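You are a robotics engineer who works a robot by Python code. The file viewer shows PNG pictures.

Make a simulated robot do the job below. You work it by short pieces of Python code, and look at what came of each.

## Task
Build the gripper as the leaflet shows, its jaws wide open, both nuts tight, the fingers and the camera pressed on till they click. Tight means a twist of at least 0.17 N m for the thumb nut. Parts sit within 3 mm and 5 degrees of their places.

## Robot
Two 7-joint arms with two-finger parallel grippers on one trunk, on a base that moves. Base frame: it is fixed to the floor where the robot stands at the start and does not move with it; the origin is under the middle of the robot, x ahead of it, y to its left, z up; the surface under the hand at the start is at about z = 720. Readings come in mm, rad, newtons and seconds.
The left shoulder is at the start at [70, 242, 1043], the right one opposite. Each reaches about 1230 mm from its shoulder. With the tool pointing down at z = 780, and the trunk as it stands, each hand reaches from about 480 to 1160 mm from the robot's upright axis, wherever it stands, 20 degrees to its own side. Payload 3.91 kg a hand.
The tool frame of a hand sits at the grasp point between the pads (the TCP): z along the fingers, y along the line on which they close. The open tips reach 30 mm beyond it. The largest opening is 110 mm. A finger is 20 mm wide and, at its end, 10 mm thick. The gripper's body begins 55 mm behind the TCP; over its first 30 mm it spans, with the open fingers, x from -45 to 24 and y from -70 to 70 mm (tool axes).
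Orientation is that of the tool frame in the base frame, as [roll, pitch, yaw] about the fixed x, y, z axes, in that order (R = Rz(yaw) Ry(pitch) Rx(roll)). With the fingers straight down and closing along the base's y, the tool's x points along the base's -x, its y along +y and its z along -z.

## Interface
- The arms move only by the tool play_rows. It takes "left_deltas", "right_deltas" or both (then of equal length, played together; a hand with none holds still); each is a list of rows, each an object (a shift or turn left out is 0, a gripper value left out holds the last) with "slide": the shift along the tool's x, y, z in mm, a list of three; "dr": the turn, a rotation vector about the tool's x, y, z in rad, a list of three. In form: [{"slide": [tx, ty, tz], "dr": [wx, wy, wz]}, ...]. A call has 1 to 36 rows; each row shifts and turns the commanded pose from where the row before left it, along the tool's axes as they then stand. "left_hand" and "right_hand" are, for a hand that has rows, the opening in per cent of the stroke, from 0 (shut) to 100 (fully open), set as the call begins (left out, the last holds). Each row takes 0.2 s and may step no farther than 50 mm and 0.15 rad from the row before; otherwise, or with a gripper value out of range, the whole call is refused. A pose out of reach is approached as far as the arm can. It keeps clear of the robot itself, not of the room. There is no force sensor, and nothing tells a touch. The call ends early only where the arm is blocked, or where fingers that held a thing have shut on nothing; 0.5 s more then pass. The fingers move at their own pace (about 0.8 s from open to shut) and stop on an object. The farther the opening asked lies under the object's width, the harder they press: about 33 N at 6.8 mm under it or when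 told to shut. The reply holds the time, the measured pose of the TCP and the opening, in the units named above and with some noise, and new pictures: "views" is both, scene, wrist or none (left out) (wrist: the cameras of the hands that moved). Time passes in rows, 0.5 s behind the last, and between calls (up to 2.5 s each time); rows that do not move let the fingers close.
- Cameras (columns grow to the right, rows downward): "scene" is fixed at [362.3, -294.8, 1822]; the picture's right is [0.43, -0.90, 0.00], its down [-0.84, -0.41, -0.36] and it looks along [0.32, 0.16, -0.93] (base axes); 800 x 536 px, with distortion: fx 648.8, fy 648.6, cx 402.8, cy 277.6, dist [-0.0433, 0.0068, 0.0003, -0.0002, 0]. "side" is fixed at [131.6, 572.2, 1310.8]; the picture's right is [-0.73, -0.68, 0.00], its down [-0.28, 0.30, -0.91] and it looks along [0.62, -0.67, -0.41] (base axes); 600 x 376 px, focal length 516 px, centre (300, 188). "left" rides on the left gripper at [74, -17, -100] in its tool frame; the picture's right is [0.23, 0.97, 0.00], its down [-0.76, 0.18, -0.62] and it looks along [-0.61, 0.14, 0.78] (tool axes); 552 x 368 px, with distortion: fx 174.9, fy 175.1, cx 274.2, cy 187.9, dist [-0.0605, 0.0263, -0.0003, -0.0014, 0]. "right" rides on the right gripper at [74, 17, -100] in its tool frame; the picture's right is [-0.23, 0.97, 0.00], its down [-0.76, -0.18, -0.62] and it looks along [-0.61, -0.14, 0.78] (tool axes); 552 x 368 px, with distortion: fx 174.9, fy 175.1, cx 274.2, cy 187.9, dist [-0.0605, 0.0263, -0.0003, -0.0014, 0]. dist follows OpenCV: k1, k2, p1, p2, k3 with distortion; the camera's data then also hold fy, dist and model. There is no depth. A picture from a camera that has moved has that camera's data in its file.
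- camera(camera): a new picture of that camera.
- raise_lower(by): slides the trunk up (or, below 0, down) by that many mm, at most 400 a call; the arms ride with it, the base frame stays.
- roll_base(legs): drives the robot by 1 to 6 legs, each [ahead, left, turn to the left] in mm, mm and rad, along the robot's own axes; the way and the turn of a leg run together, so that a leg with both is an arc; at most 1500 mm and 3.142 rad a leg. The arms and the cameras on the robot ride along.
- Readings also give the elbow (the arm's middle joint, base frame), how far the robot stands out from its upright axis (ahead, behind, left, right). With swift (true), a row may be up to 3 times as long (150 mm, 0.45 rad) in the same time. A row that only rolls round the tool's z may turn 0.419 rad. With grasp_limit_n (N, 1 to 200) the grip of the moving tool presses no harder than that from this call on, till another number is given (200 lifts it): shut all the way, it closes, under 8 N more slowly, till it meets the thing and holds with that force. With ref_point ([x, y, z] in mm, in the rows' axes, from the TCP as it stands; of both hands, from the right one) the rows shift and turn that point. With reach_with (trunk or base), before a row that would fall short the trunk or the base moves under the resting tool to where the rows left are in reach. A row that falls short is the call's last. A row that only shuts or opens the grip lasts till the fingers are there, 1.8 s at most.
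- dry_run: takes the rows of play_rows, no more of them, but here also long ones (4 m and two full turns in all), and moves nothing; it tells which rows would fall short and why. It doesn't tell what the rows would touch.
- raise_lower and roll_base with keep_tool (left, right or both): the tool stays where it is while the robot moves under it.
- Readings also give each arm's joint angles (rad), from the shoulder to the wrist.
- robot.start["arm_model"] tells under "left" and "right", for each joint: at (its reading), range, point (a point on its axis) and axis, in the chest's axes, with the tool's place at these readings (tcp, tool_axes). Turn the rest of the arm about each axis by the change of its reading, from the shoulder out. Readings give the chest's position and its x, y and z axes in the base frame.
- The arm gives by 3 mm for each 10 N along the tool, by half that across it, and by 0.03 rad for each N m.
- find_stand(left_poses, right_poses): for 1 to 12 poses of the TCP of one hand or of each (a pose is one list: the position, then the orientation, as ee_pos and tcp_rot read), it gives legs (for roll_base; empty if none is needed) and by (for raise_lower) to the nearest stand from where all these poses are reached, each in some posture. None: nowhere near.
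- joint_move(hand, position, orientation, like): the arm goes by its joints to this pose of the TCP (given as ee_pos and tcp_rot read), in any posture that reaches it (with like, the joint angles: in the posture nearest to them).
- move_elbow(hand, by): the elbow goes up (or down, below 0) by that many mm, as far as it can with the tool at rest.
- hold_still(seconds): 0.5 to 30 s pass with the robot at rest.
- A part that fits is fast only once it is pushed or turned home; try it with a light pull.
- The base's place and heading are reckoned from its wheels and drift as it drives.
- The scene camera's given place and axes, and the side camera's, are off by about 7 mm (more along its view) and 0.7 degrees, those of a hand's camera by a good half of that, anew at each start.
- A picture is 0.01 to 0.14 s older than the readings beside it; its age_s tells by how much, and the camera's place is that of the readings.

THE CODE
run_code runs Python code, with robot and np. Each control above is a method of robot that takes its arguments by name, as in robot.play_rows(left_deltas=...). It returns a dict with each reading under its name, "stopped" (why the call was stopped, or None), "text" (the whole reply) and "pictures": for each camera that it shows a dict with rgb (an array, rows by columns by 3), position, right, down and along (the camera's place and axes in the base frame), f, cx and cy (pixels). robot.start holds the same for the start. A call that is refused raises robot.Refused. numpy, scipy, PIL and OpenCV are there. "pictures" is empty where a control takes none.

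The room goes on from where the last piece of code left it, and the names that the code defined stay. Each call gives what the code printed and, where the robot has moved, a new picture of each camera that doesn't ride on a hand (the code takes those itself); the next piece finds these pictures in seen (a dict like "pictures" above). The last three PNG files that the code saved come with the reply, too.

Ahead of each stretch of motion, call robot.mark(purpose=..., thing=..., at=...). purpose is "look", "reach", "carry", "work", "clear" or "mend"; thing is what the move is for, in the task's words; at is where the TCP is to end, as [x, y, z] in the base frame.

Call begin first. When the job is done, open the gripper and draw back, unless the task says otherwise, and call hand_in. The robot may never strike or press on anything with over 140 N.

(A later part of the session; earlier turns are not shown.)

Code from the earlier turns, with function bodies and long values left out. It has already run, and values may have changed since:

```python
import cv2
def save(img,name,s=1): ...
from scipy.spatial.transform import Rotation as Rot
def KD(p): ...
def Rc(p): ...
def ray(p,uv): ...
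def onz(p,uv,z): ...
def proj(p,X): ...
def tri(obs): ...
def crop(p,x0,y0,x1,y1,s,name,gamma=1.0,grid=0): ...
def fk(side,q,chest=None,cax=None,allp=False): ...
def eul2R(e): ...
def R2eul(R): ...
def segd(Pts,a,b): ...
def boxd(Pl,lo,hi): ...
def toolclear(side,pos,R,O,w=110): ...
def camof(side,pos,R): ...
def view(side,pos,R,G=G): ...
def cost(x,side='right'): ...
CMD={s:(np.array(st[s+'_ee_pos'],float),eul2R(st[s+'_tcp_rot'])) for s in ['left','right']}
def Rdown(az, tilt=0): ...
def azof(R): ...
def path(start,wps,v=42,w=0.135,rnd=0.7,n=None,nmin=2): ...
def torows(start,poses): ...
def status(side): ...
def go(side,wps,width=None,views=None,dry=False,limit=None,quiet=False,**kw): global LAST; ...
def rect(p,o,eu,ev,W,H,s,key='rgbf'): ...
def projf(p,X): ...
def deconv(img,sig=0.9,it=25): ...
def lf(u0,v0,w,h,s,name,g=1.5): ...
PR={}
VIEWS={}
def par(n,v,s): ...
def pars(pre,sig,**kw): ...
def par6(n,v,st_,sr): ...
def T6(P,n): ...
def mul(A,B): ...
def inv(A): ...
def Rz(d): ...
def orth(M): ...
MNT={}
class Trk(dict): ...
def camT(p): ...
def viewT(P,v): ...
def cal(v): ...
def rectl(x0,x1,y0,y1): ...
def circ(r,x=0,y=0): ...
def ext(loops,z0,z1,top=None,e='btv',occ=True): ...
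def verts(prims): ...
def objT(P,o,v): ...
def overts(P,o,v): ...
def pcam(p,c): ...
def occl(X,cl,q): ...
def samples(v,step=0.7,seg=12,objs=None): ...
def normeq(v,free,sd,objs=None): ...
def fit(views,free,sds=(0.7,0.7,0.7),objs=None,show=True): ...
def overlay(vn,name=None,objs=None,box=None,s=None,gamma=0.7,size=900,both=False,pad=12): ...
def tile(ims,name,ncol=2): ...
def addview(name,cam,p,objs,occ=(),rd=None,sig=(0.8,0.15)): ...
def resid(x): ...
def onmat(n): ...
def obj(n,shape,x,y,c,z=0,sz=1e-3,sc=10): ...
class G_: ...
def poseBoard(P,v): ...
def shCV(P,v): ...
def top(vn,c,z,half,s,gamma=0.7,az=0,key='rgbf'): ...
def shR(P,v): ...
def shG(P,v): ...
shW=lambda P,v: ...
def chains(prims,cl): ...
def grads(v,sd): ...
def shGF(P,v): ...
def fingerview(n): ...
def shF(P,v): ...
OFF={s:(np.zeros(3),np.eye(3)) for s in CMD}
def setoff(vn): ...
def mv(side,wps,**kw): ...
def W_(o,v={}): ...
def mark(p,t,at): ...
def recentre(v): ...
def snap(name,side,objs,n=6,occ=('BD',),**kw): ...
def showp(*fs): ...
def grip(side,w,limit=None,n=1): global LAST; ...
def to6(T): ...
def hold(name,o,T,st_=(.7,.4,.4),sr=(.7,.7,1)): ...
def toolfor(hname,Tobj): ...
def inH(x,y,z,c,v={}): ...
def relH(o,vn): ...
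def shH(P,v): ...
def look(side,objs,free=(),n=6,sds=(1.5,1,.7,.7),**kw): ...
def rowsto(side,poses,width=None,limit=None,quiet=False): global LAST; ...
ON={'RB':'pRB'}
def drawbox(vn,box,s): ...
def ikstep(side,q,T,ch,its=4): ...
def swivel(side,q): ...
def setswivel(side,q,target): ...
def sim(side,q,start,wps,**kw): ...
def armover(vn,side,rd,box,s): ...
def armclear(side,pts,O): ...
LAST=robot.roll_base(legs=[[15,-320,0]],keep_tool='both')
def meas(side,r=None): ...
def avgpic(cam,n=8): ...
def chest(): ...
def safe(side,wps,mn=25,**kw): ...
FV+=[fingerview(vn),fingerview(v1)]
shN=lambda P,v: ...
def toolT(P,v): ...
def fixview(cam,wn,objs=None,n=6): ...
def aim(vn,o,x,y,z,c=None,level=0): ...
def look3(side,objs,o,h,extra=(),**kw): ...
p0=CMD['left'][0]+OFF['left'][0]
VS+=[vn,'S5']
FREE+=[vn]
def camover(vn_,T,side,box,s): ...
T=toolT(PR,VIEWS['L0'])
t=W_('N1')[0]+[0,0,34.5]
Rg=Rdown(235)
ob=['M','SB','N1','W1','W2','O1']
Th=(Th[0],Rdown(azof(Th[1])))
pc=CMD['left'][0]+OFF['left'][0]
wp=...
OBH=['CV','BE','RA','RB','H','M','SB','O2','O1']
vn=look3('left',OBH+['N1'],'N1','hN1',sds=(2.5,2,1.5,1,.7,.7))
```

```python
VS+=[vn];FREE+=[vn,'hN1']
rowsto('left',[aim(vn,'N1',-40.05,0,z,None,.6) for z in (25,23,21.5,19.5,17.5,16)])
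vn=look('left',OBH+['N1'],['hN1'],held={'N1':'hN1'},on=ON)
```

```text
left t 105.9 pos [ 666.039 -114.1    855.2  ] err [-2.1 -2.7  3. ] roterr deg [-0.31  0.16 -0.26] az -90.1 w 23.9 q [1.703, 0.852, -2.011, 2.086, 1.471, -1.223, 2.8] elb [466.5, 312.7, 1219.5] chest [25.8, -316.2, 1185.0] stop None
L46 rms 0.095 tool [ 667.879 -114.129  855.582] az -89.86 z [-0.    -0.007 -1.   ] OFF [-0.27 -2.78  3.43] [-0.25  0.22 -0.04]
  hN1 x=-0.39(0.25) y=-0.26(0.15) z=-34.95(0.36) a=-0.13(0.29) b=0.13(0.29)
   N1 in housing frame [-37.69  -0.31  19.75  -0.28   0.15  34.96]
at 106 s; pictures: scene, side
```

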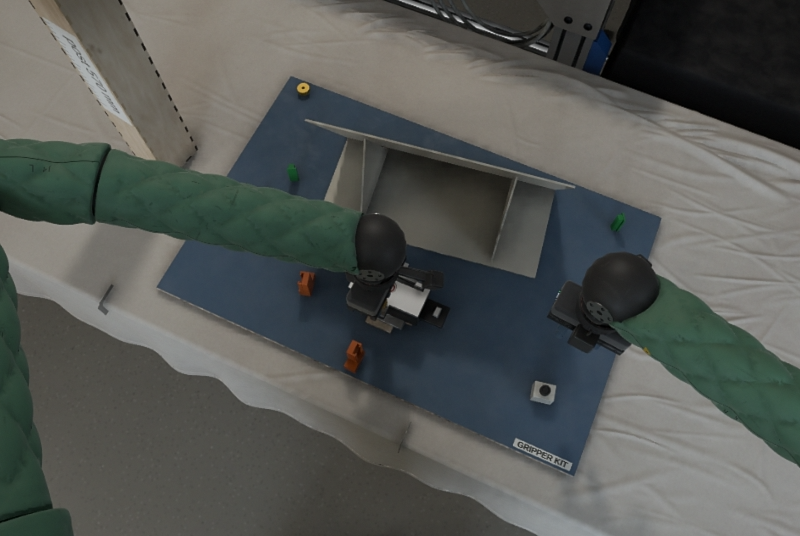

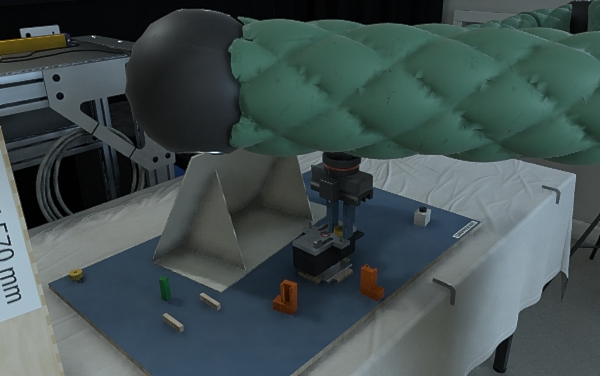

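```python
sn=fixview('scene',vn);dn=fixview('side',vn)
fit([vn,sn,dn],[vn,'hN1'],sds=(1,1,.7,.7));print(relH('N1',vn))
hs={k:PR[k] for k in PR if k.startswith('H.')};fit([vn,sn,dn],[vn,'H']);print(relH('N1',vn));PR.update(hs);fit([vn,sn,dn],[vn,'hN1'],show=False)
tile([overlay(vn,box=(200,110,320,200),s=7,both=True),overlay(dn,box=(315,205,365,255),s=14,both=True)],'a.png',1)
for n in VIEWS:
    v=VIEWS[n]
    if v['cam']=='left' and n==v['name'] and n[1:].isdigit() and int(n[1:])>27: print(n,v['cmd'][0].round(1),(toolT(PR,v)[0]-v['cmd'][0]).round(1),(meas('left',v['rd'])[0]-v['cmd'][0]).round(1),(v['T'][0]-v['cmd'][0]).round(1))
```

```text
rms {'L46': 0.095, 'L46sc': 0.107, 'L46si': 0.12} last step 0.00 hN1.b
  L46 x=0.65(0.04) y=-1.33(0.05) z=-0.47(0.05) a=0.01(0.03) b=0.05(0.02) c=0.02(0.02) w=23.90(1.00)
  hN1 x=-0.41(0.18) y=-0.27(0.14) z=-34.99(0.23) a=-0.12(0.29) b=0.12(0.29) c=125.19(0.00)
[-37.698  -0.29   19.716  -0.287   0.139  34.962]
rms {'L46': 0.095, 'L46sc': 0.107, 'L46si': 0.12} last step 0.00 L46.y
  L46 x=0.70(0.09) y=-1.40(0.11) z=-0.48(0.06) a=0.03(0.03) b=0.06(0.03) c=0.00(0.03) w=23.90(1.00)
  H x=705.34(0.08) y=-113.48(0.09) z=70.87(0.08) a=0.00(0.00) b=0.00(0.00) c=0.34(0.05)
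[-37.714  -0.32   19.788  -0.272   0.149  34.977]
L28 [1039.8  165.7  781.8] [-0.3 -1.  -1. ] [ 0.4 -0.4 -1.4] [ 0.9 -0.4  0.3]
L29 [1039.6  166.8  762.1] [-0.5 -1.8  0.9] [ 0.1 -1.4  0.3] [ 0.9 -1.7  1.7]
L30 [ 706.2 -111.3  845.5] [-2.2 -1.6  0.6] [-1.5 -3.  -1.5] [ 0.5 -2.6  1.6]
L31 [ 707.6 -112.   836.7] [-1.7 -1.4  1.5] [-1.5 -1.7  1.1] [ 0.  -1.5  2.2]
L32 [ 707.2 -112.   830.2] [-1.9 -1.9  2.7] [-1.7 -3.2  3. ] [-0.4 -2.2  4.1]
L33 [ 707.2 -112.   830.2] [-1.8 -2.   2.7] [-1.7 -3.   2.8] [ 0.8 -2.7  3.3]
L34 [669.9 204.  780.3] [ 0.4 -2.2  0.5] [-0.2 -2.8  0.3] [ 1.6 -2.   0.7]
L35 [667.6 204.  760.4] [ 1.1 -2.9  2. ] [ 0.6 -3.5  1.8] [ 1.5 -3.5  3.3]
L36 [667.6 204.  760.4] [ 0.8 -2.6  1.7] [ 0.4 -3.4  1.7] [ 1.1 -2.7  2. ]
L37 [ 706.7 -111.9  859.6] [-0.9  0.5  1.6] [-2.2 -1.6  1.1] [-1.5 -1.6  2.8]
L38 [ 706.2 -113.8  853.8] [-1.1 -0.5  1.1] [-1.1 -1.3  1. ] [ 0.  -1.8  1.7]
L39 [ 706.3 -113.1  845.6] [-0.4 -0.3  1.2] [-0.5 -1.7  1.3] [-0.3 -3.   2.6]
L40 [ 705.6 -113.2  830.3] [-0.6 -0.9  2.4] [ 0.1 -2.5  2.6] [-0.7 -3.2  3.3]
L41 [ 705.6 -113.2  830.3] [-0.6 -1.2  0.3] [-1.7 -2.4  0.4] [-0.8 -3.7  1. ]
L42 [782.1 161.2 786.6] [-1.  -3.3 -0.2] [-2.  -3.3 -0.2] [-0.1 -2.3  0.3]
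L43 [782.9 162.9 764.6] [-0.  -3.5  0.4] [-0.8 -3.7 -0.4] [ 0.9 -2.8  2. ]
L44 [782.9 162.9 764.6] [ 0.5 -4.5  0.4] [-0.8 -4.2 -0.3] [-0.2 -3.5  1.7]
L45 [ 667.1 -112.5  862.7] [-2.7 -2.7 -0.3] [-3.6 -2.5 -0.7] [-2.7 -2.8  0.9]
L46 [ 668.2 -111.4  852.2] [-0.3 -2.8  3.4] [-2.1 -2.7  3. ] [-0.9 -1.4  3.9]
at 106 s; pictures: a.png
```

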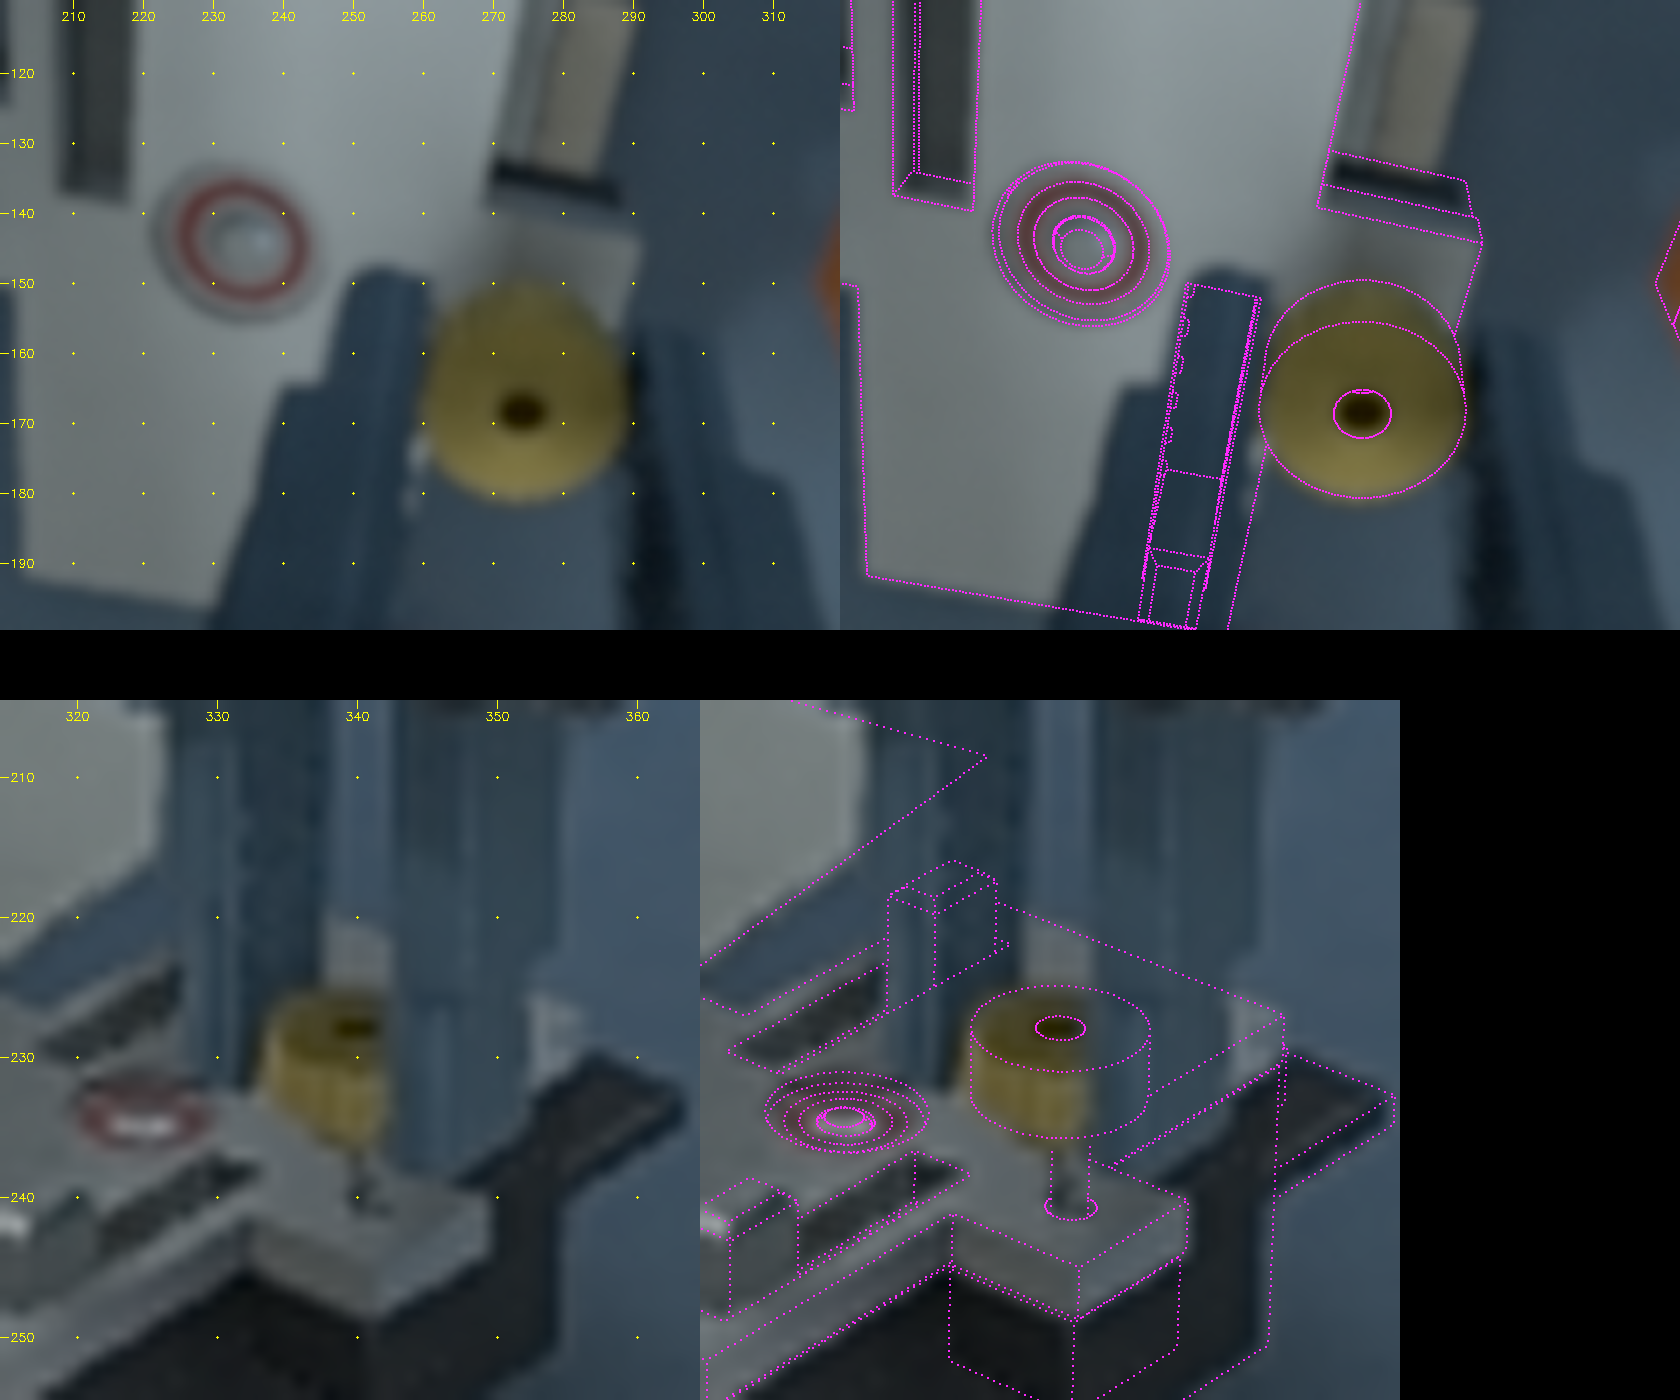

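```python
c0=CMD['left']
rowsto('left',[(c0[0]+[-0.3,0,2.8],c0[1]),(c0[0]+[-1.5,.2,3.3],c0[1]),(c0[0]+[-1.9,.3,3.0],c0[1])])
vn=look('left',OBH+['N1'],['hN1'],held={'N1':'hN1'},on=ON)
```

```text
left t 106.7 pos [ 665.235 -112.903  855.2  ] err [-1.  -1.9  0. ] roterr deg [-0.31  0.16 -0.26] az -90.1 w 23.9 q [1.705, 0.855, -2.009, 2.091, 1.47, -1.225, 2.803] elb [466.1, 310.6, 1220.4] chest [26.3, -316.0, 1184.8] stop None
L47 rms 0.097 tool [ 666.2   -113.557  855.713] az -89.92 z [-0.001 -0.006 -1.   ] OFF [-0.05 -2.5   0.56] [-0.22  0.25 -0.1 ]
  hN1 x=-0.34(0.25) y=-0.23(0.16) z=-34.90(0.36) a=-0.12(0.29) b=0.15(0.29)
   N1 in housing frame [-39.35   0.25  19.93  -0.22   0.18  34.9 ]
at 107 s; pictures: scene, side
```

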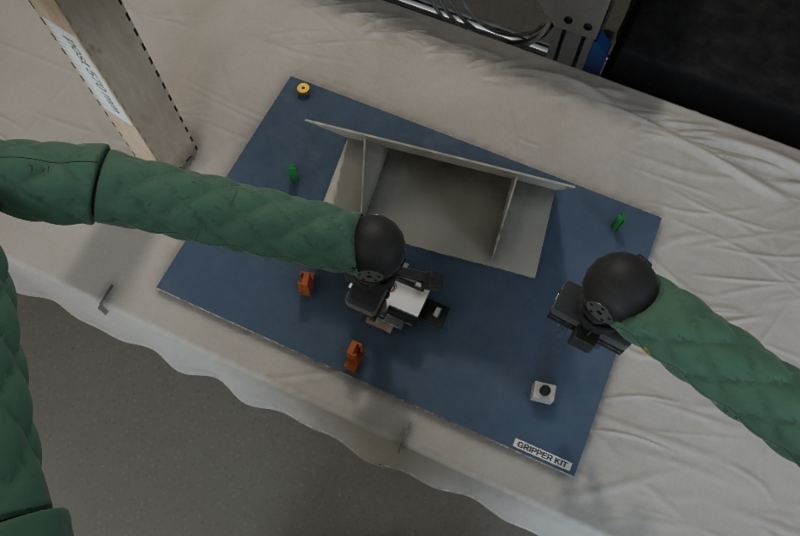

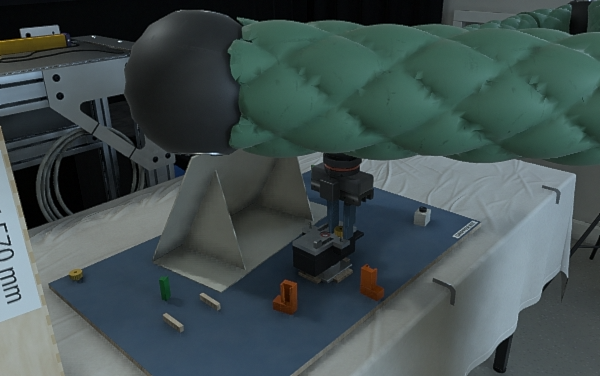

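```python
rowsto('left',[aim(vn,'N1',-40.1,0,z) for z in (19.8,18.5,17,16)])
vn=look('left',OBH+['N1'],['hN1'],held={'N1':'hN1'},on=ON)
```

```text
left t 107.7 pos [ 663.937 -113.408  852.3  ] err [-1.6 -2.1  1.1] roterr deg [-0.31  0.16 -0.26] az -90.1 w 23.9 q [1.7, 0.857, -2.011, 2.091, 1.464, -1.222, 2.805] elb [466.6, 312.0, 1218.6] chest [26.5, -316.2, 1184.8] stop None
L48 rms 0.096 tool [ 665.049 -113.74   852.795] az -89.87 z [ 0.    -0.008 -1.   ] OFF [-0.45 -2.43  1.57] [-0.29  0.18 -0.05]
  hN1 x=-0.34(0.25) y=-0.28(0.16) z=-34.93(0.36) a=-0.13(0.29) b=0.16(0.29)
   N1 in housing frame [-40.51   0.03  16.98  -0.28   0.11  34.95]
at 108 s; pictures: scene, side
```

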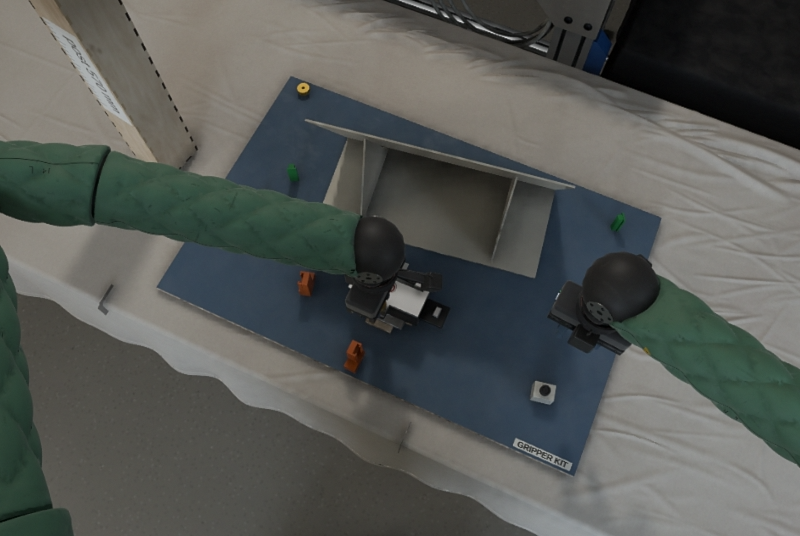

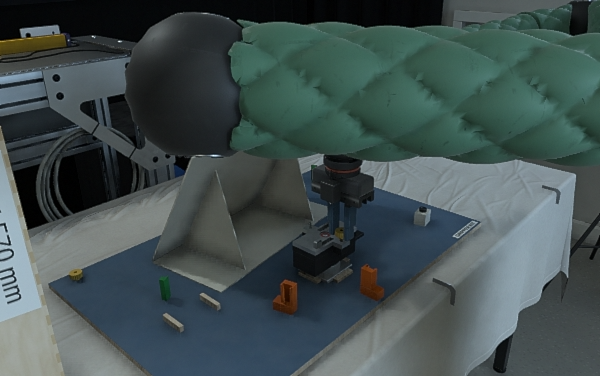

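```python
rowsto('left',[aim(vn,'N1',-40.1,0,z) for z in (16,14.5,13.5)])
vn=look('left',OBH+['N1'],['hN1'],held={'N1':'hN1'},on=ON)
```

```text
left t 108.6 pos [ 665.039 -114.104  848.   ] err [-0.9 -2.8  0.3] roterr deg [-0.25  0.11 -0.26] az -90.1 w 24.3 q [1.693, 0.853, -2.012, 2.089, 1.456, -1.218, 2.808] elb [465.4, 310.7, 1217.3] chest [26.5, -316.1, 1184.9] stop None
L49 rms 0.098 tool [ 665.316 -113.816  849.258] az -89.82 z [-0.001 -0.007 -1.   ] OFF [-0.6  -2.48  1.51] [-0.23  0.25 -0.  ]
  hN1 x=-0.40(0.25) y=-0.34(0.15) z=-35.17(0.35) a=-0.15(0.29) b=0.12(0.29)
   N1 in housing frame [-40.34   0.04  13.21  -0.26   0.19  35.  ]
at 109 s; pictures: scene, side
```

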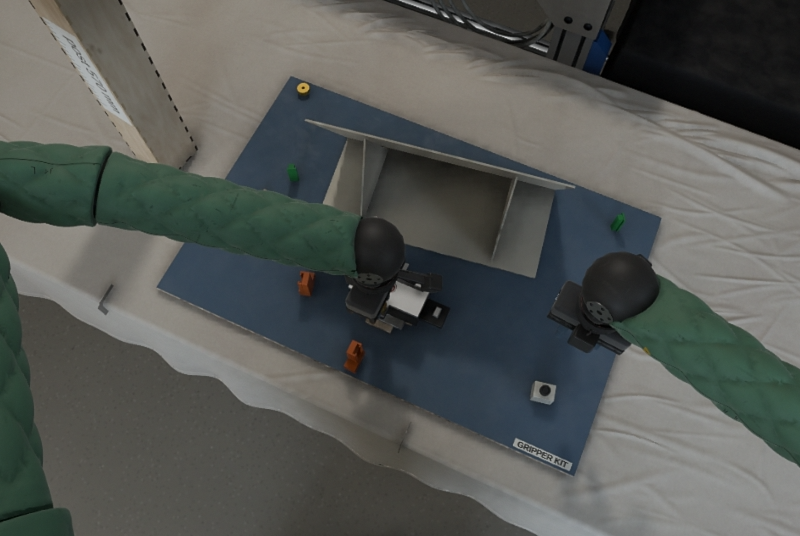

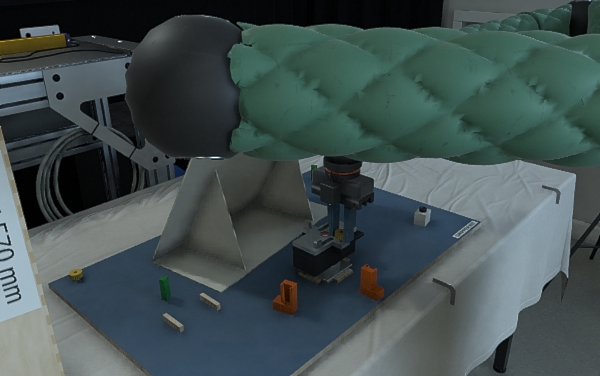

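```python
rowsto('left',[aim(vn,'N1',-40.1,0,z) for z in (12,10.8,10.2)])
vn=look('left',OBH+['N1'],['hN1'],held={'N1':'hN1'},on=ON)
print(LAST['text'])
```

```text
left t 109.6 pos [ 663.837 -113.608  848.2  ] err [-2.3 -2.2  3.5] roterr deg [-0.25  0.17 -0.26] az -90.1 w 24.3 q [1.702, 0.852, -2.021, 2.087, 1.463, -1.213, 2.806] elb [465.7, 310.5, 1217.4] chest [26.9, -315.2, 1183.4] stop None
L50 rms 0.098 tool [ 665.749 -114.002  848.082] az -89.75 z [-0.003 -0.006 -1.   ] OFF [-0.41 -2.62  3.35] [-0.2   0.37  0.07]
  hN1 x=-0.18(0.25) y=-0.26(0.16) z=-35.14(0.36) a=-0.13(0.29) b=0.14(0.29)
   N1 in housing frame [-39.9   -0.35  12.06  -0.21   0.3   35.07]
time_s: 109.6
left_ee_pos: [665.3, -120.1, 848.2]
left_tcp_rot: [-3.141, -0.007, -1.576]
left_gripper_width: 24.3
left_joint angles: [1.702, 0.852, -2.021, 2.087, 1.463, -1.213, 2.806]
left_elbow: [465.7, 310.5, 1217.4]
right_ee_pos: [719.0, -424.0, 918.5]
right_tcp_rot: [3.141, -0.007, -0.091]
right_gripper_width: 35.9
right_joint angles: [1.513, 0.716, -1.637, 1.967, -1.665, 1.487, 1.347]
right_elbow: [519.1, -888.0, 1156.3]
left joints allow a turn about the tool's z of: [5.76, -0.175]
trunk travel left (down, up): [-631.0, 309.0]
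robot x, y, heading: [16.9, -316.1, 0.001]
stands out: [801.0, 270.0, 719.0, 649.0]
chest position: [26.9, -315.2, 1183.4]
chest axes: [[1.0, -0.0007, -0.0094], [0.0007, 1.0, -0.0004], [0.0094, 0.0004, 1.0]]
at 110 s; pictures: scene, side
```

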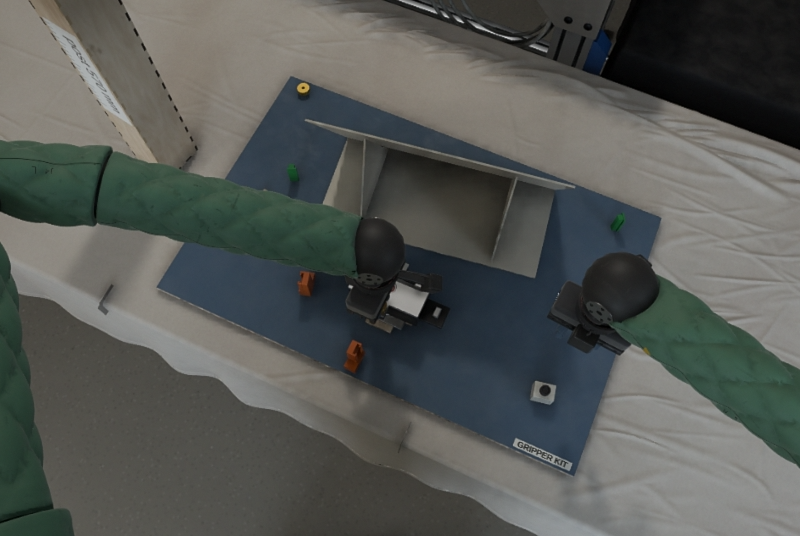

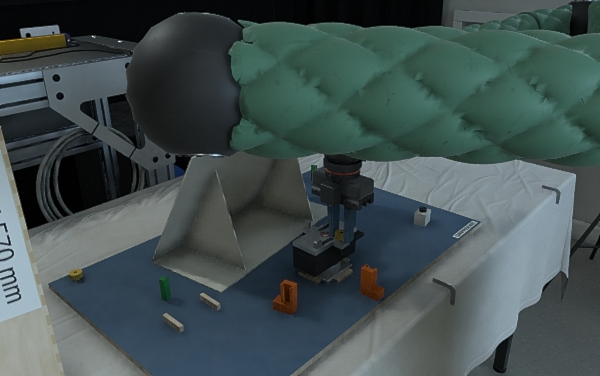

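```python
def roll(side,ang,dz=0,dxy=(0,0),width=None,limit=None,step=0.41):
    n=int(np.ceil(abs(ang)/step));p,R=CMD[side];d=np.array([dxy[0],dxy[1],dz])
    poses=[(p+d*(i+1)/n,R@Rot.from_rotvec([0,0,ang*(i+1)/n]).as_matrix()) for i in range(n)]
    global LAST
    rows=[dict(slide=r['slide'],dr=[0,0,ang/n]) for r in torows(CMD[side],poses)];a={}
    if width is not None: a[side+'_hand']=width/1.1
    if limit: a['grasp_limit_n']=limit
    try: LAST=robot.play_rows(**{side+'_deltas':rows},**a)
    except robot.Refused as e:
        print('refused:',e);LAST=robot.play_rows(**{side+'_deltas':[dict(slide=(R.T@d).tolist())]+[dict(dr=[0,0,ang/n])]*n},**a)
    CMD[side]=poses[-1];status(side)
    if LAST['stopped']: print(LAST['text']);raise RuntimeError('stopped')
mark('work','thumb nut',CMD['left'][0])
roll('left',5.6,dz=-0.9,dxy=(-.3,0))
vn=look('left',OBH+['N1'],['hN1'],held={'N1':'hN1'},on=ON,sds=(2,1.5,1,.7,.7))
overlay(vn,'a.png',box=(160,60,380,210),s=4,both=True)
```

```text
left t 112.9 pos [ 663.742 -114.809  845.6  ] err [-2.1 -3.4  1.8] roterr deg [ 0.08  0.1  -0.27] az -50.9 w 23.6 q [1.815, 0.799, -2.173, 2.084, 1.503, -1.114, -2.782] elb [479.1, 290.5, 1260.1] chest [27.7, -315.4, 1185.8] stop None
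L51 rms 0.087 tool [ 666.381 -114.318  846.036] az -50.51 z [-0.    -0.001 -1.   ] OFF [ 0.53 -2.94  2.2 ] [0.07 0.2  0.17]
  hN1 x=-1.37(0.24) y=-0.39(0.13) z=-34.74(0.35) a=-0.11(0.29) b=0.19(0.28)
   N1 in housing frame [-40.08   0.14  10.41  -0.     0.2   74.31]
at 113 s; pictures: scene, side, a.png
```

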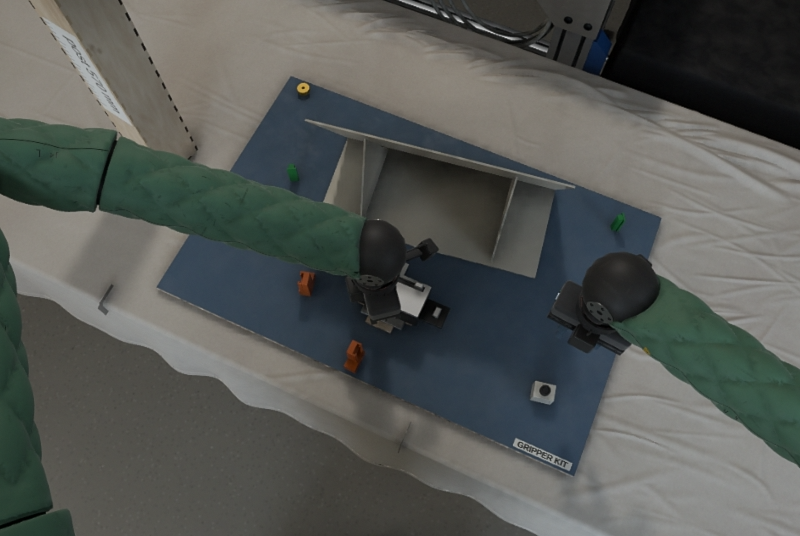

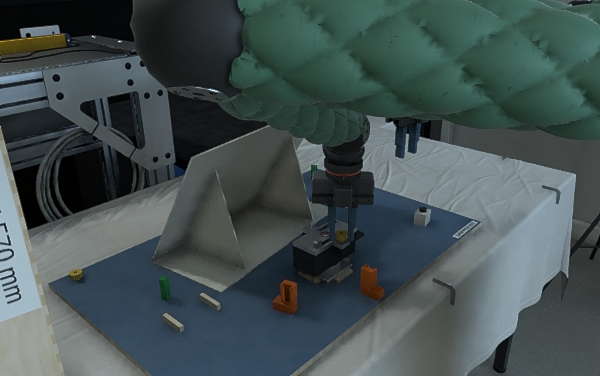

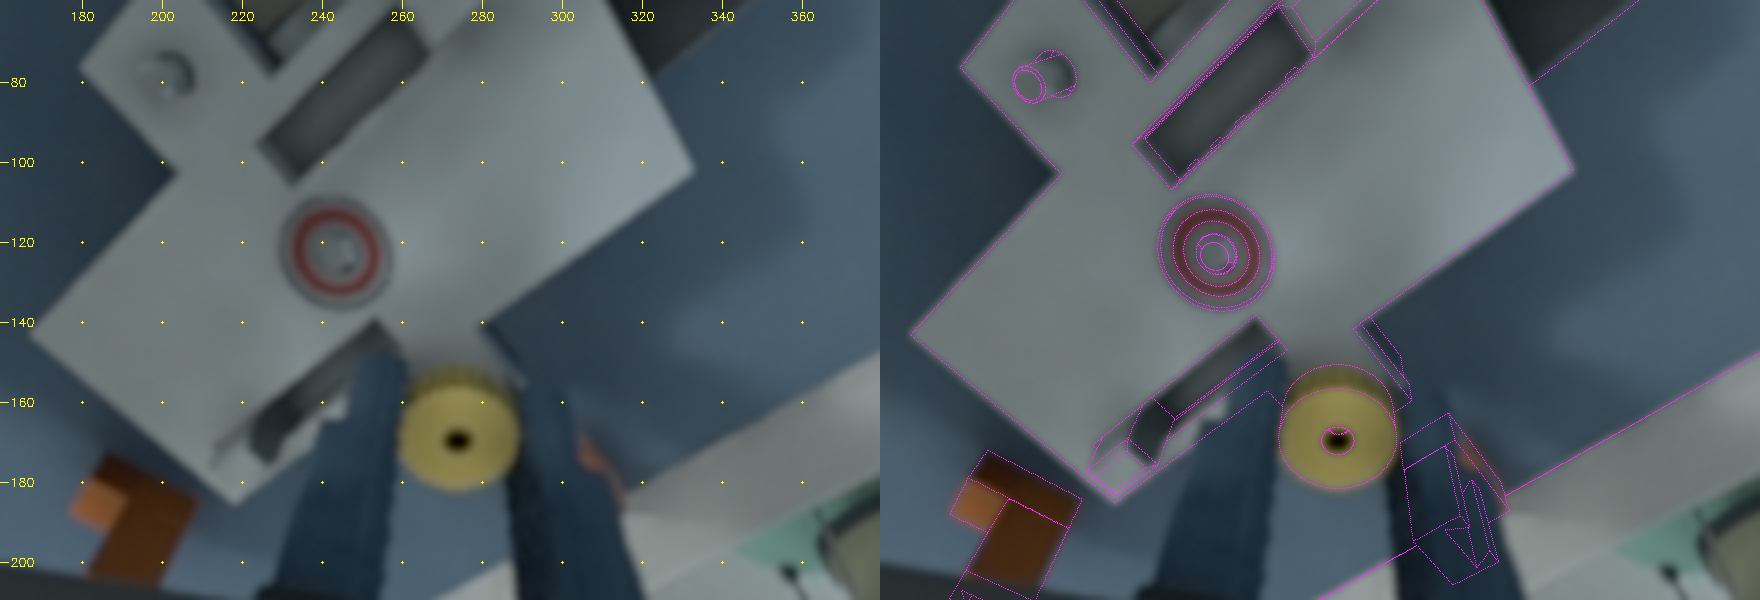

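```python
def nutlook(N,sx,extra=(),show=True):
    # nut fixed on its stud axis, height free
    k='p'+N;z=PR.get(k+'.z',11);par6(k,[sx,0,z,0,0,0],[.25,.25,3],1e-3);ON[N]=k
    vn=look('left',list(dict.fromkeys(OBH+[N])),[k]+list(extra),on=ON,sds=(2,1.5,1,.7,.7))
    T=mul(inv(W_('H')),toolT(PR,VIEWS[vn]));print('  tool in housing',T[0].round(2));return vn,T[0]
def stroke(N,sx,tp,dz=-1.7,ang=5.6,limit=22):
    grip('left',33);roll('left',-5.6,dz=0.5,dxy=((sx-tp[0])*.7,-tp[1]*.7))
    vn,tp=nutlook(N,sx)
    grip('left',0,limit=limit);roll('left',ang,dz=dz,dxy=((sx-tp[0])*.6,-tp[1]*.6))
    return nutlook(N,sx)
vn,tp=nutlook('N1',-40.05)
vn,tp=stroke('N1',-40.05,tp)
```

```text
L52 rms 0.087 tool [ 666.382 -114.32   846.038] az -50.51 z [-0.    -0.001 -1.   ] OFF [ 0.53 -2.94  2.2 ] [0.07 0.2  0.17]
  pN1 x=-39.94(0.18) y=0.02(0.16) z=10.68(0.37)
  tool in housing [-38.91  -0.63  45.16]
left t 113.4 pos [ 664.842 -114.905  843.2  ] err [-1.  -3.5 -0.6] roterr deg [ 0.    0.2  -0.27] az -50.9 w 32.9 q [1.813, 0.798, -2.175, 2.084, 1.501, -1.112, -2.782] elb [480.3, 291.7, 1261.0] chest [27.8, -315.4, 1186.4] stop None
left t 116.7 pos [ 663.539 -114.01   843.3  ] err [-1.5 -3.1 -1. ] roterr deg [-0.08 -0.01 -0.08] az -89.9 w 32.9 q [1.688, 0.852, -2.018, 2.089, 1.443, -1.215, 2.815] elb [469.9, 309.5, 1217.4] chest [28.0, -315.5, 1186.5] stop None
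L53 rms 0.098 tool [ 664.769 -113.787  843.39 ] az -90.04 z [-0.001 -0.002 -1.   ] OFF [-0.29 -2.85 -0.94] [ 0.03  0.23 -0.22]
  pN1 x=-39.90(0.11) y=-0.03(0.21) z=10.64(0.35)
  tool in housing [-40.52  -0.09  42.51]
left t 117.6 pos [ 663.735 -113.009  843.   ] err [-1.3 -2.1 -1.3] roterr deg [-0.19 -0.01  0.14] az -89.7 w 24.2 q [1.686, 0.852, -2.016, 2.087, 1.445, -1.213, 2.815] elb [466.7, 312.0, 1218.1] chest [28.3, -315.4, 1186.5] stop None
left t 120.9 pos [ 663.437 -113.41   841.9  ] err [-1.9 -2.5 -0.7] roterr deg [-0.17  0.05 -0.1 ] az -50.8 w 24.2 q [1.812, 0.801, -2.178, 2.087, 1.494, -1.105, -2.777] elb [476.2, 293.2, 1261.0] chest [28.5, -314.8, 1187.4] stop None
L54 rms 0.092 tool [ 666.054 -113.626  843.296] az -50.19 z [-0.004 -0.006 -1.   ] OFF [ 0.72 -2.75  0.66] [-0.2   0.41  0.48]
  pN1 x=-39.87(0.18) y=0.07(0.16) z=9.80(0.36)
  tool in housing [-39.23   0.06  42.42]
at 121 s; pictures: scene, side
```

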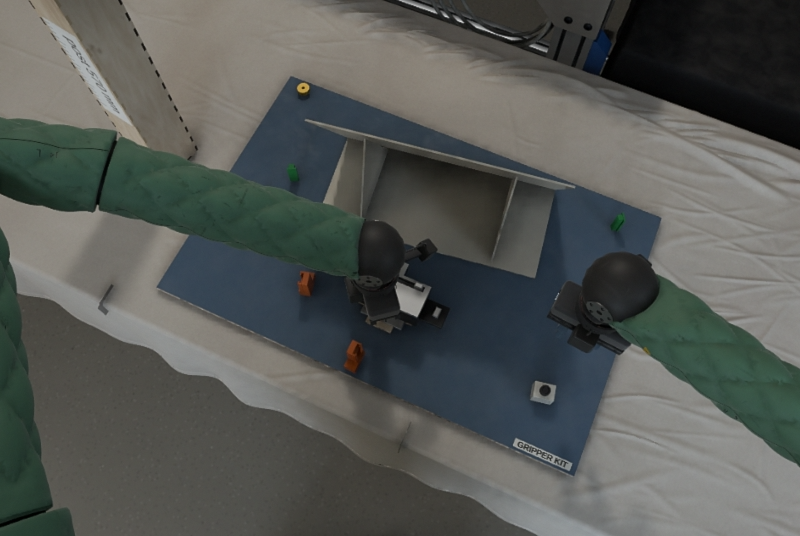

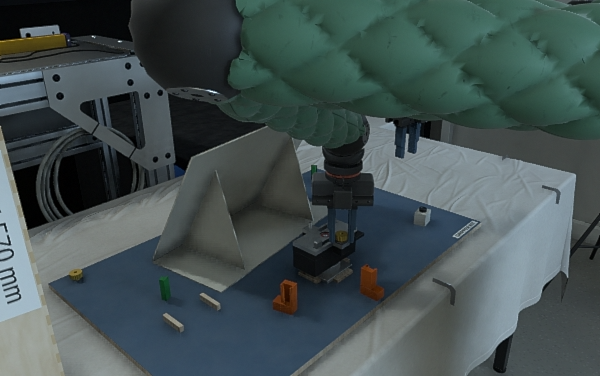

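```python
def stroke(N,sx,tp,dz=-0.9,up=0.5,ang=5.6,limit=22):
    grip('left',33);roll('left',-5.6,dz=up,dxy=((sx-tp[0])*.5,-tp[1]*.5))
    vn,tp=nutlook(N,sx)
    grip('left',0,limit=limit);roll('left',ang,dz=dz,dxy=((sx-tp[0])*.4,-tp[1]*.4))
    return nutlook(N,sx)
vn,tp=stroke('N1',-40.05,tp,up=1.3)
if PR['pN1.z']<9.3: vn,tp=stroke('N1',-40.05,tp)
```

```text
left t 121.6 pos [ 663.637 -113.609  842.1  ] err [-1.7 -2.7 -0.5] roterr deg [-0.25  0.14 -0.1 ] az -50.8 w 33.3 q [1.812, 0.801, -2.176, 2.086, 1.496, -1.105, -2.779] elb [480.1, 293.5, 1261.4] chest [28.3, -314.8, 1187.4] stop None
left t 124.9 pos [ 664.135 -112.907  844.4  ] err [-0.8 -2.   0.5] roterr deg [-0.25  0.23  0.09] az -89.7 w 33.3 q [1.686, 0.852, -2.014, 2.086, 1.45, -1.216, 2.812] elb [468.5, 311.6, 1217.9] chest [27.2, -316.1, 1185.5] stop None
L55 rms 0.097 tool [ 665.727 -113.448  844.366] az -90.10 z [-0.007 -0.001 -1.   ] OFF [ 0.8  -2.54  0.43] [ 0.08  0.6  -0.28]
  pN1 x=-39.83(0.11) y=0.07(0.21) z=9.68(0.35)
  tool in housing [-39.56   0.24  43.49]
left t 125.9 pos [ 664.035 -112.908  844.   ] err [-0.9 -2.   0.1] roterr deg [-0.14 -0.01 -0.03] az -89.8 w 23.8 q [1.686, 0.853, -2.014, 2.087, 1.447, -1.216, 2.81] elb [468.5, 311.6, 1217.9] chest [27.3, -316.3, 1185.5] stop None
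left t 129.1 pos [ 662.241 -114.515  842.9  ] err [-2.5 -3.5 -0.1] roterr deg [-0.21  0.1  -0.15] az -50.8 w 23.6 q [1.812, 0.799, -2.178, 2.086, 1.494, -1.103, -2.78] elb [479.4, 290.9, 1261.4] chest [27.5, -316.2, 1187.8] stop None
L56 rms 0.089 tool [ 666.21  -113.877  843.525] az -50.49 z [-0.    -0.009 -1.   ] OFF [ 1.48 -2.87  0.49] [-0.37  0.21  0.18]
  pN1 x=-39.86(0.18) y=0.03(0.16) z=8.90(0.37)
  tool in housing [-39.08  -0.19  42.64]
left t 129.6 pos [ 662.533 -112.413  842.4  ] err [-2.2 -1.4 -0.6] roterr deg [-0.25  0.14 -0.27] az -50.9 w 32.7 q [1.81, 0.801, -2.18, 2.086, 1.496, -1.103, -2.784] elb [478.2, 292.8, 1262.6] chest [27.4, -315.8, 1187.8] stop None
left t 133.0 pos [ 662.834 -112.712  842.5  ] err [-1.4 -1.8 -1. ] roterr deg [-0.14  0.35  0.09] az -89.7 w 32.7 q [1.689, 0.848, -2.026, 2.084, 1.45, -1.208, 2.813] elb [468.2, 309.7, 1216.2] chest [28.1, -316.4, 1186.7] stop None
L57 rms 0.098 tool [ 665.01  -113.305  842.612] az -89.41 z [-0.008 -0.002 -1.   ] OFF [ 0.76 -2.39 -0.92] [0.04 0.64 0.41]
  pN1 x=-39.91(0.10) y=0.03(0.21) z=8.92(0.35)
  tool in housing [-40.28   0.39  41.73]
left t 134.0 pos [ 663.934 -112.708  843.5  ] err [-0.3 -1.8 -0. ] roterr deg [-0.08 -0.06  0.09] az -89.7 w 23.9 q [1.689, 0.848, -2.026, 2.086, 1.443, -1.208, 2.819] elb [471.0, 309.6, 1216.7] chest [28.3, -316.4, 1186.7] stop None
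left t 137.3 pos [ 664.043 -115.008  841.1  ] err [-0.3 -3.9 -1.5] roterr deg [-0.3   0.02 -0.1 ] az -50.8 w 23.5 q [1.817, 0.801, -2.182, 2.087, 1.497, -1.101, -2.779] elb [478.3, 293.2, 1263.1] chest [28.8, -316.2, 1185.3] stop None
L58 rms 0.092 tool [ 666.455 -114.117  842.205] az -50.29 z [-0.004 -0.005 -1.   ] OFF [ 2.12 -3.05 -0.43] [-0.12  0.43  0.38]
  pN1 x=-39.87(0.18) y=0.10(0.16) z=7.95(0.36)
  tool in housing [-38.84  -0.43  41.32]
at 137 s; pictures: scene, side
```

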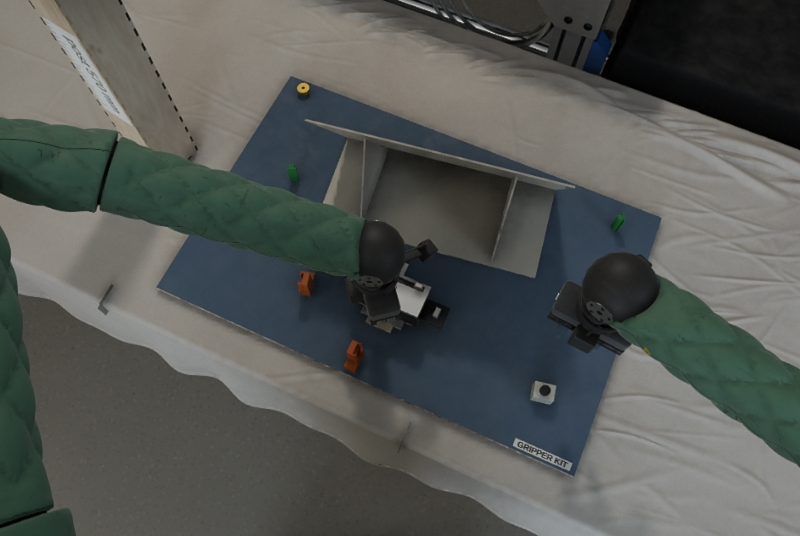

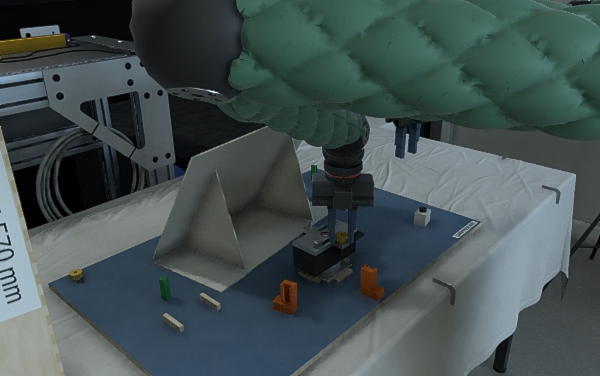

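```python
grip('left',33);roll('left',-5.6,dz=1.0,dxy=(-.3,.1))
vn,tp=nutlook('N1',-40.05)
grip('left',0,limit=22);roll('left',2.6,dz=-.4,step=.3)
vn,tp=nutlook('N1',-40.05,['pCV'])
```

```text
left t 138.0 pos [ 662.132 -112.315  841.8  ] err [-2.2 -1.2 -0.8] roterr deg [-0.3   0.02 -0.21] az -50.9 w 32.8 q [1.815, 0.801, -2.182, 2.087, 1.497, -1.1, -2.782] elb [478.3, 293.2, 1263.1] chest [28.4, -315.9, 1184.7] stop None
left t 141.3 pos [ 664.134 -112.607  841.5  ] err [ 0.1 -1.6 -2.1] roterr deg [-0.19 -0.18 -0.08] az -89.9 w 32.8 q [1.691, 0.848, -2.026, 2.087, 1.443, -1.206, 2.815] elb [468.1, 310.0, 1218.3] chest [27.9, -315.7, 1186.3] stop None
L59 rms 0.1 tool [ 665.911 -114.083  843.309] az -89.63 z [-0.001 -0.001 -1.   ] OFF [ 1.87 -3.11 -0.33] [0.07 0.28 0.19]
  pN1 x=-39.89(0.11) y=0.09(0.21) z=7.95(0.36)
  tool in housing [-39.38  -0.39  42.43]
left t 142.2 pos [ 664.737 -113.605  842.7  ] err [ 0.7 -2.6 -0.9] roterr deg [-0.19 -0.12 -0.03] az -89.8 w 23.9 q [1.691, 0.85, -2.023, 2.086, 1.447, -1.206, 2.813] elb [468.1, 310.0, 1218.3] chest [27.8, -315.6, 1186.3] stop None
left t 144.5 pos [ 664.34  -114.307  843.2  ] err [ 0.3 -3.3 -0. ] roterr deg [-0.58 -0.14 -0.1 ] az 121.1 w 23.9 q [1.758, 0.831, -2.101, 2.089, 1.473, -1.152, 0.215] elb [470.6, 304.6, 1234.0] chest [28.4, -315.6, 1183.8] stop None
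L60 rms 0.106 tool [ 664.491 -112.423  842.896] az 121.43 z [ 0.006 -0.013 -1.   ] OFF [ 0.45 -1.45 -0.34] [-0.61 -0.14  0.21]
  pN1 x=-39.89(0.19) y=0.15(0.20) z=7.23(0.39)
  pCV x=-0.20(0.15) y=-0.15(0.07) z=-0.40(0.22) c=179.95(0.10)
  tool in housing [-40.79   1.28  42.02]
at 144 s; pictures: scene, side
```

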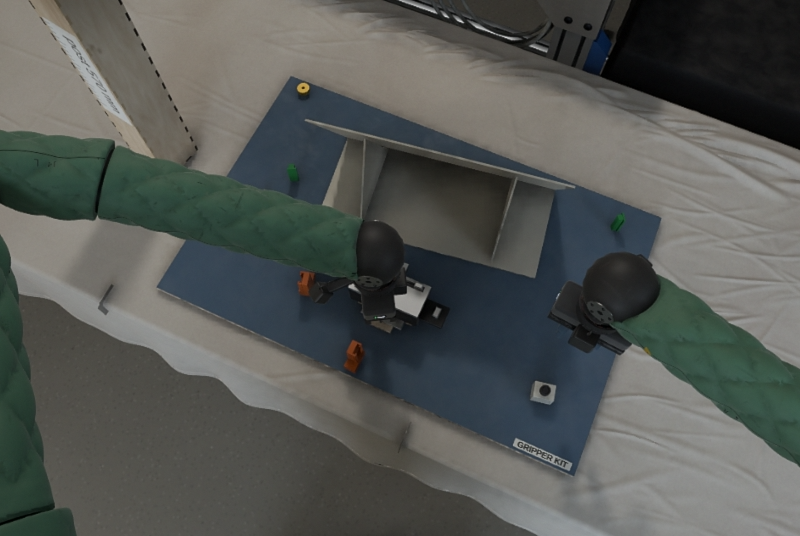

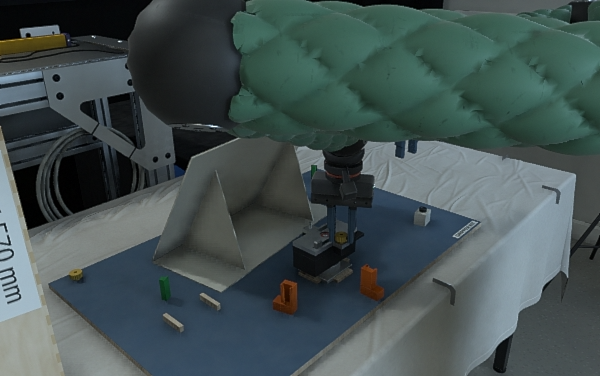

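```python
roll('left',1.5,dz=-.2,step=.3)
vn,tp=nutlook('N1',-40.05,['pCV'])
def yawoff(side): return np.degrees(Rot.from_matrix(OFF[side][1]).as_rotvec()[2])
if yawoff('left')<0.9:
    roll('left',1.5,dz=-.1,step=.3)
    vn,tp=nutlook('N1',-40.05,['pCV'])
tile([overlay(n,box=(245,140,305,195),s=10,both=True) for n in ('L58',vn)],'a.png',1)
```

```text
left t 146.0 pos [ 664.538 -113.906  843.3  ] err [ 0.5 -2.9  0.3] roterr deg [-0.3  -0.12  0.08] az 35.3 w 24.2 q [1.789, 0.815, -2.145, 2.087, 1.482, -1.124, -1.276] elb [476.7, 297.3, 1254.6] chest [28.2, -316.8, 1186.7] stop None
L61 rms 0.098 tool [ 666.291 -112.001  842.959] az 35.43 z [-0.001 -0.011 -1.   ] OFF [ 2.25 -1.03 -0.08] [-0.47  0.27  0.17]
  pN1 x=-40.12(0.17) y=0.16(0.18) z=7.21(0.36)
  pCV x=-0.06(0.05) y=-0.46(0.06) z=-0.50(0.09) c=179.88(0.04)
  tool in housing [-38.99   1.69  42.08]
left t 147.3 pos [ 661.939 -113.916  843.2  ] err [-2.1 -2.9  0.3] roterr deg [-0.17  0.13  0.13] az -50.5 w 24.0 q [1.812, 0.803, -2.176, 2.086, 1.496, -1.105, -2.775] elb [477.5, 291.9, 1262.3] chest [26.6, -316.5, 1186.6] stop None
L62 rms 0.093 tool [ 665.81  -113.57   843.193] az -49.45 z [-0.003 -0.005 -1.   ] OFF [ 1.77 -2.6   0.26] [-0.14  0.35  1.23]
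  pN1 x=-39.95(0.18) y=0.02(0.16) z=7.62(0.37)
  pCV x=-0.04(0.05) y=-0.65(0.05) z=-0.33(0.08) c=179.92(0.04)
  tool in housing [-39.48   0.12  42.31]
at 147 s; pictures: scene, side, a.png
```

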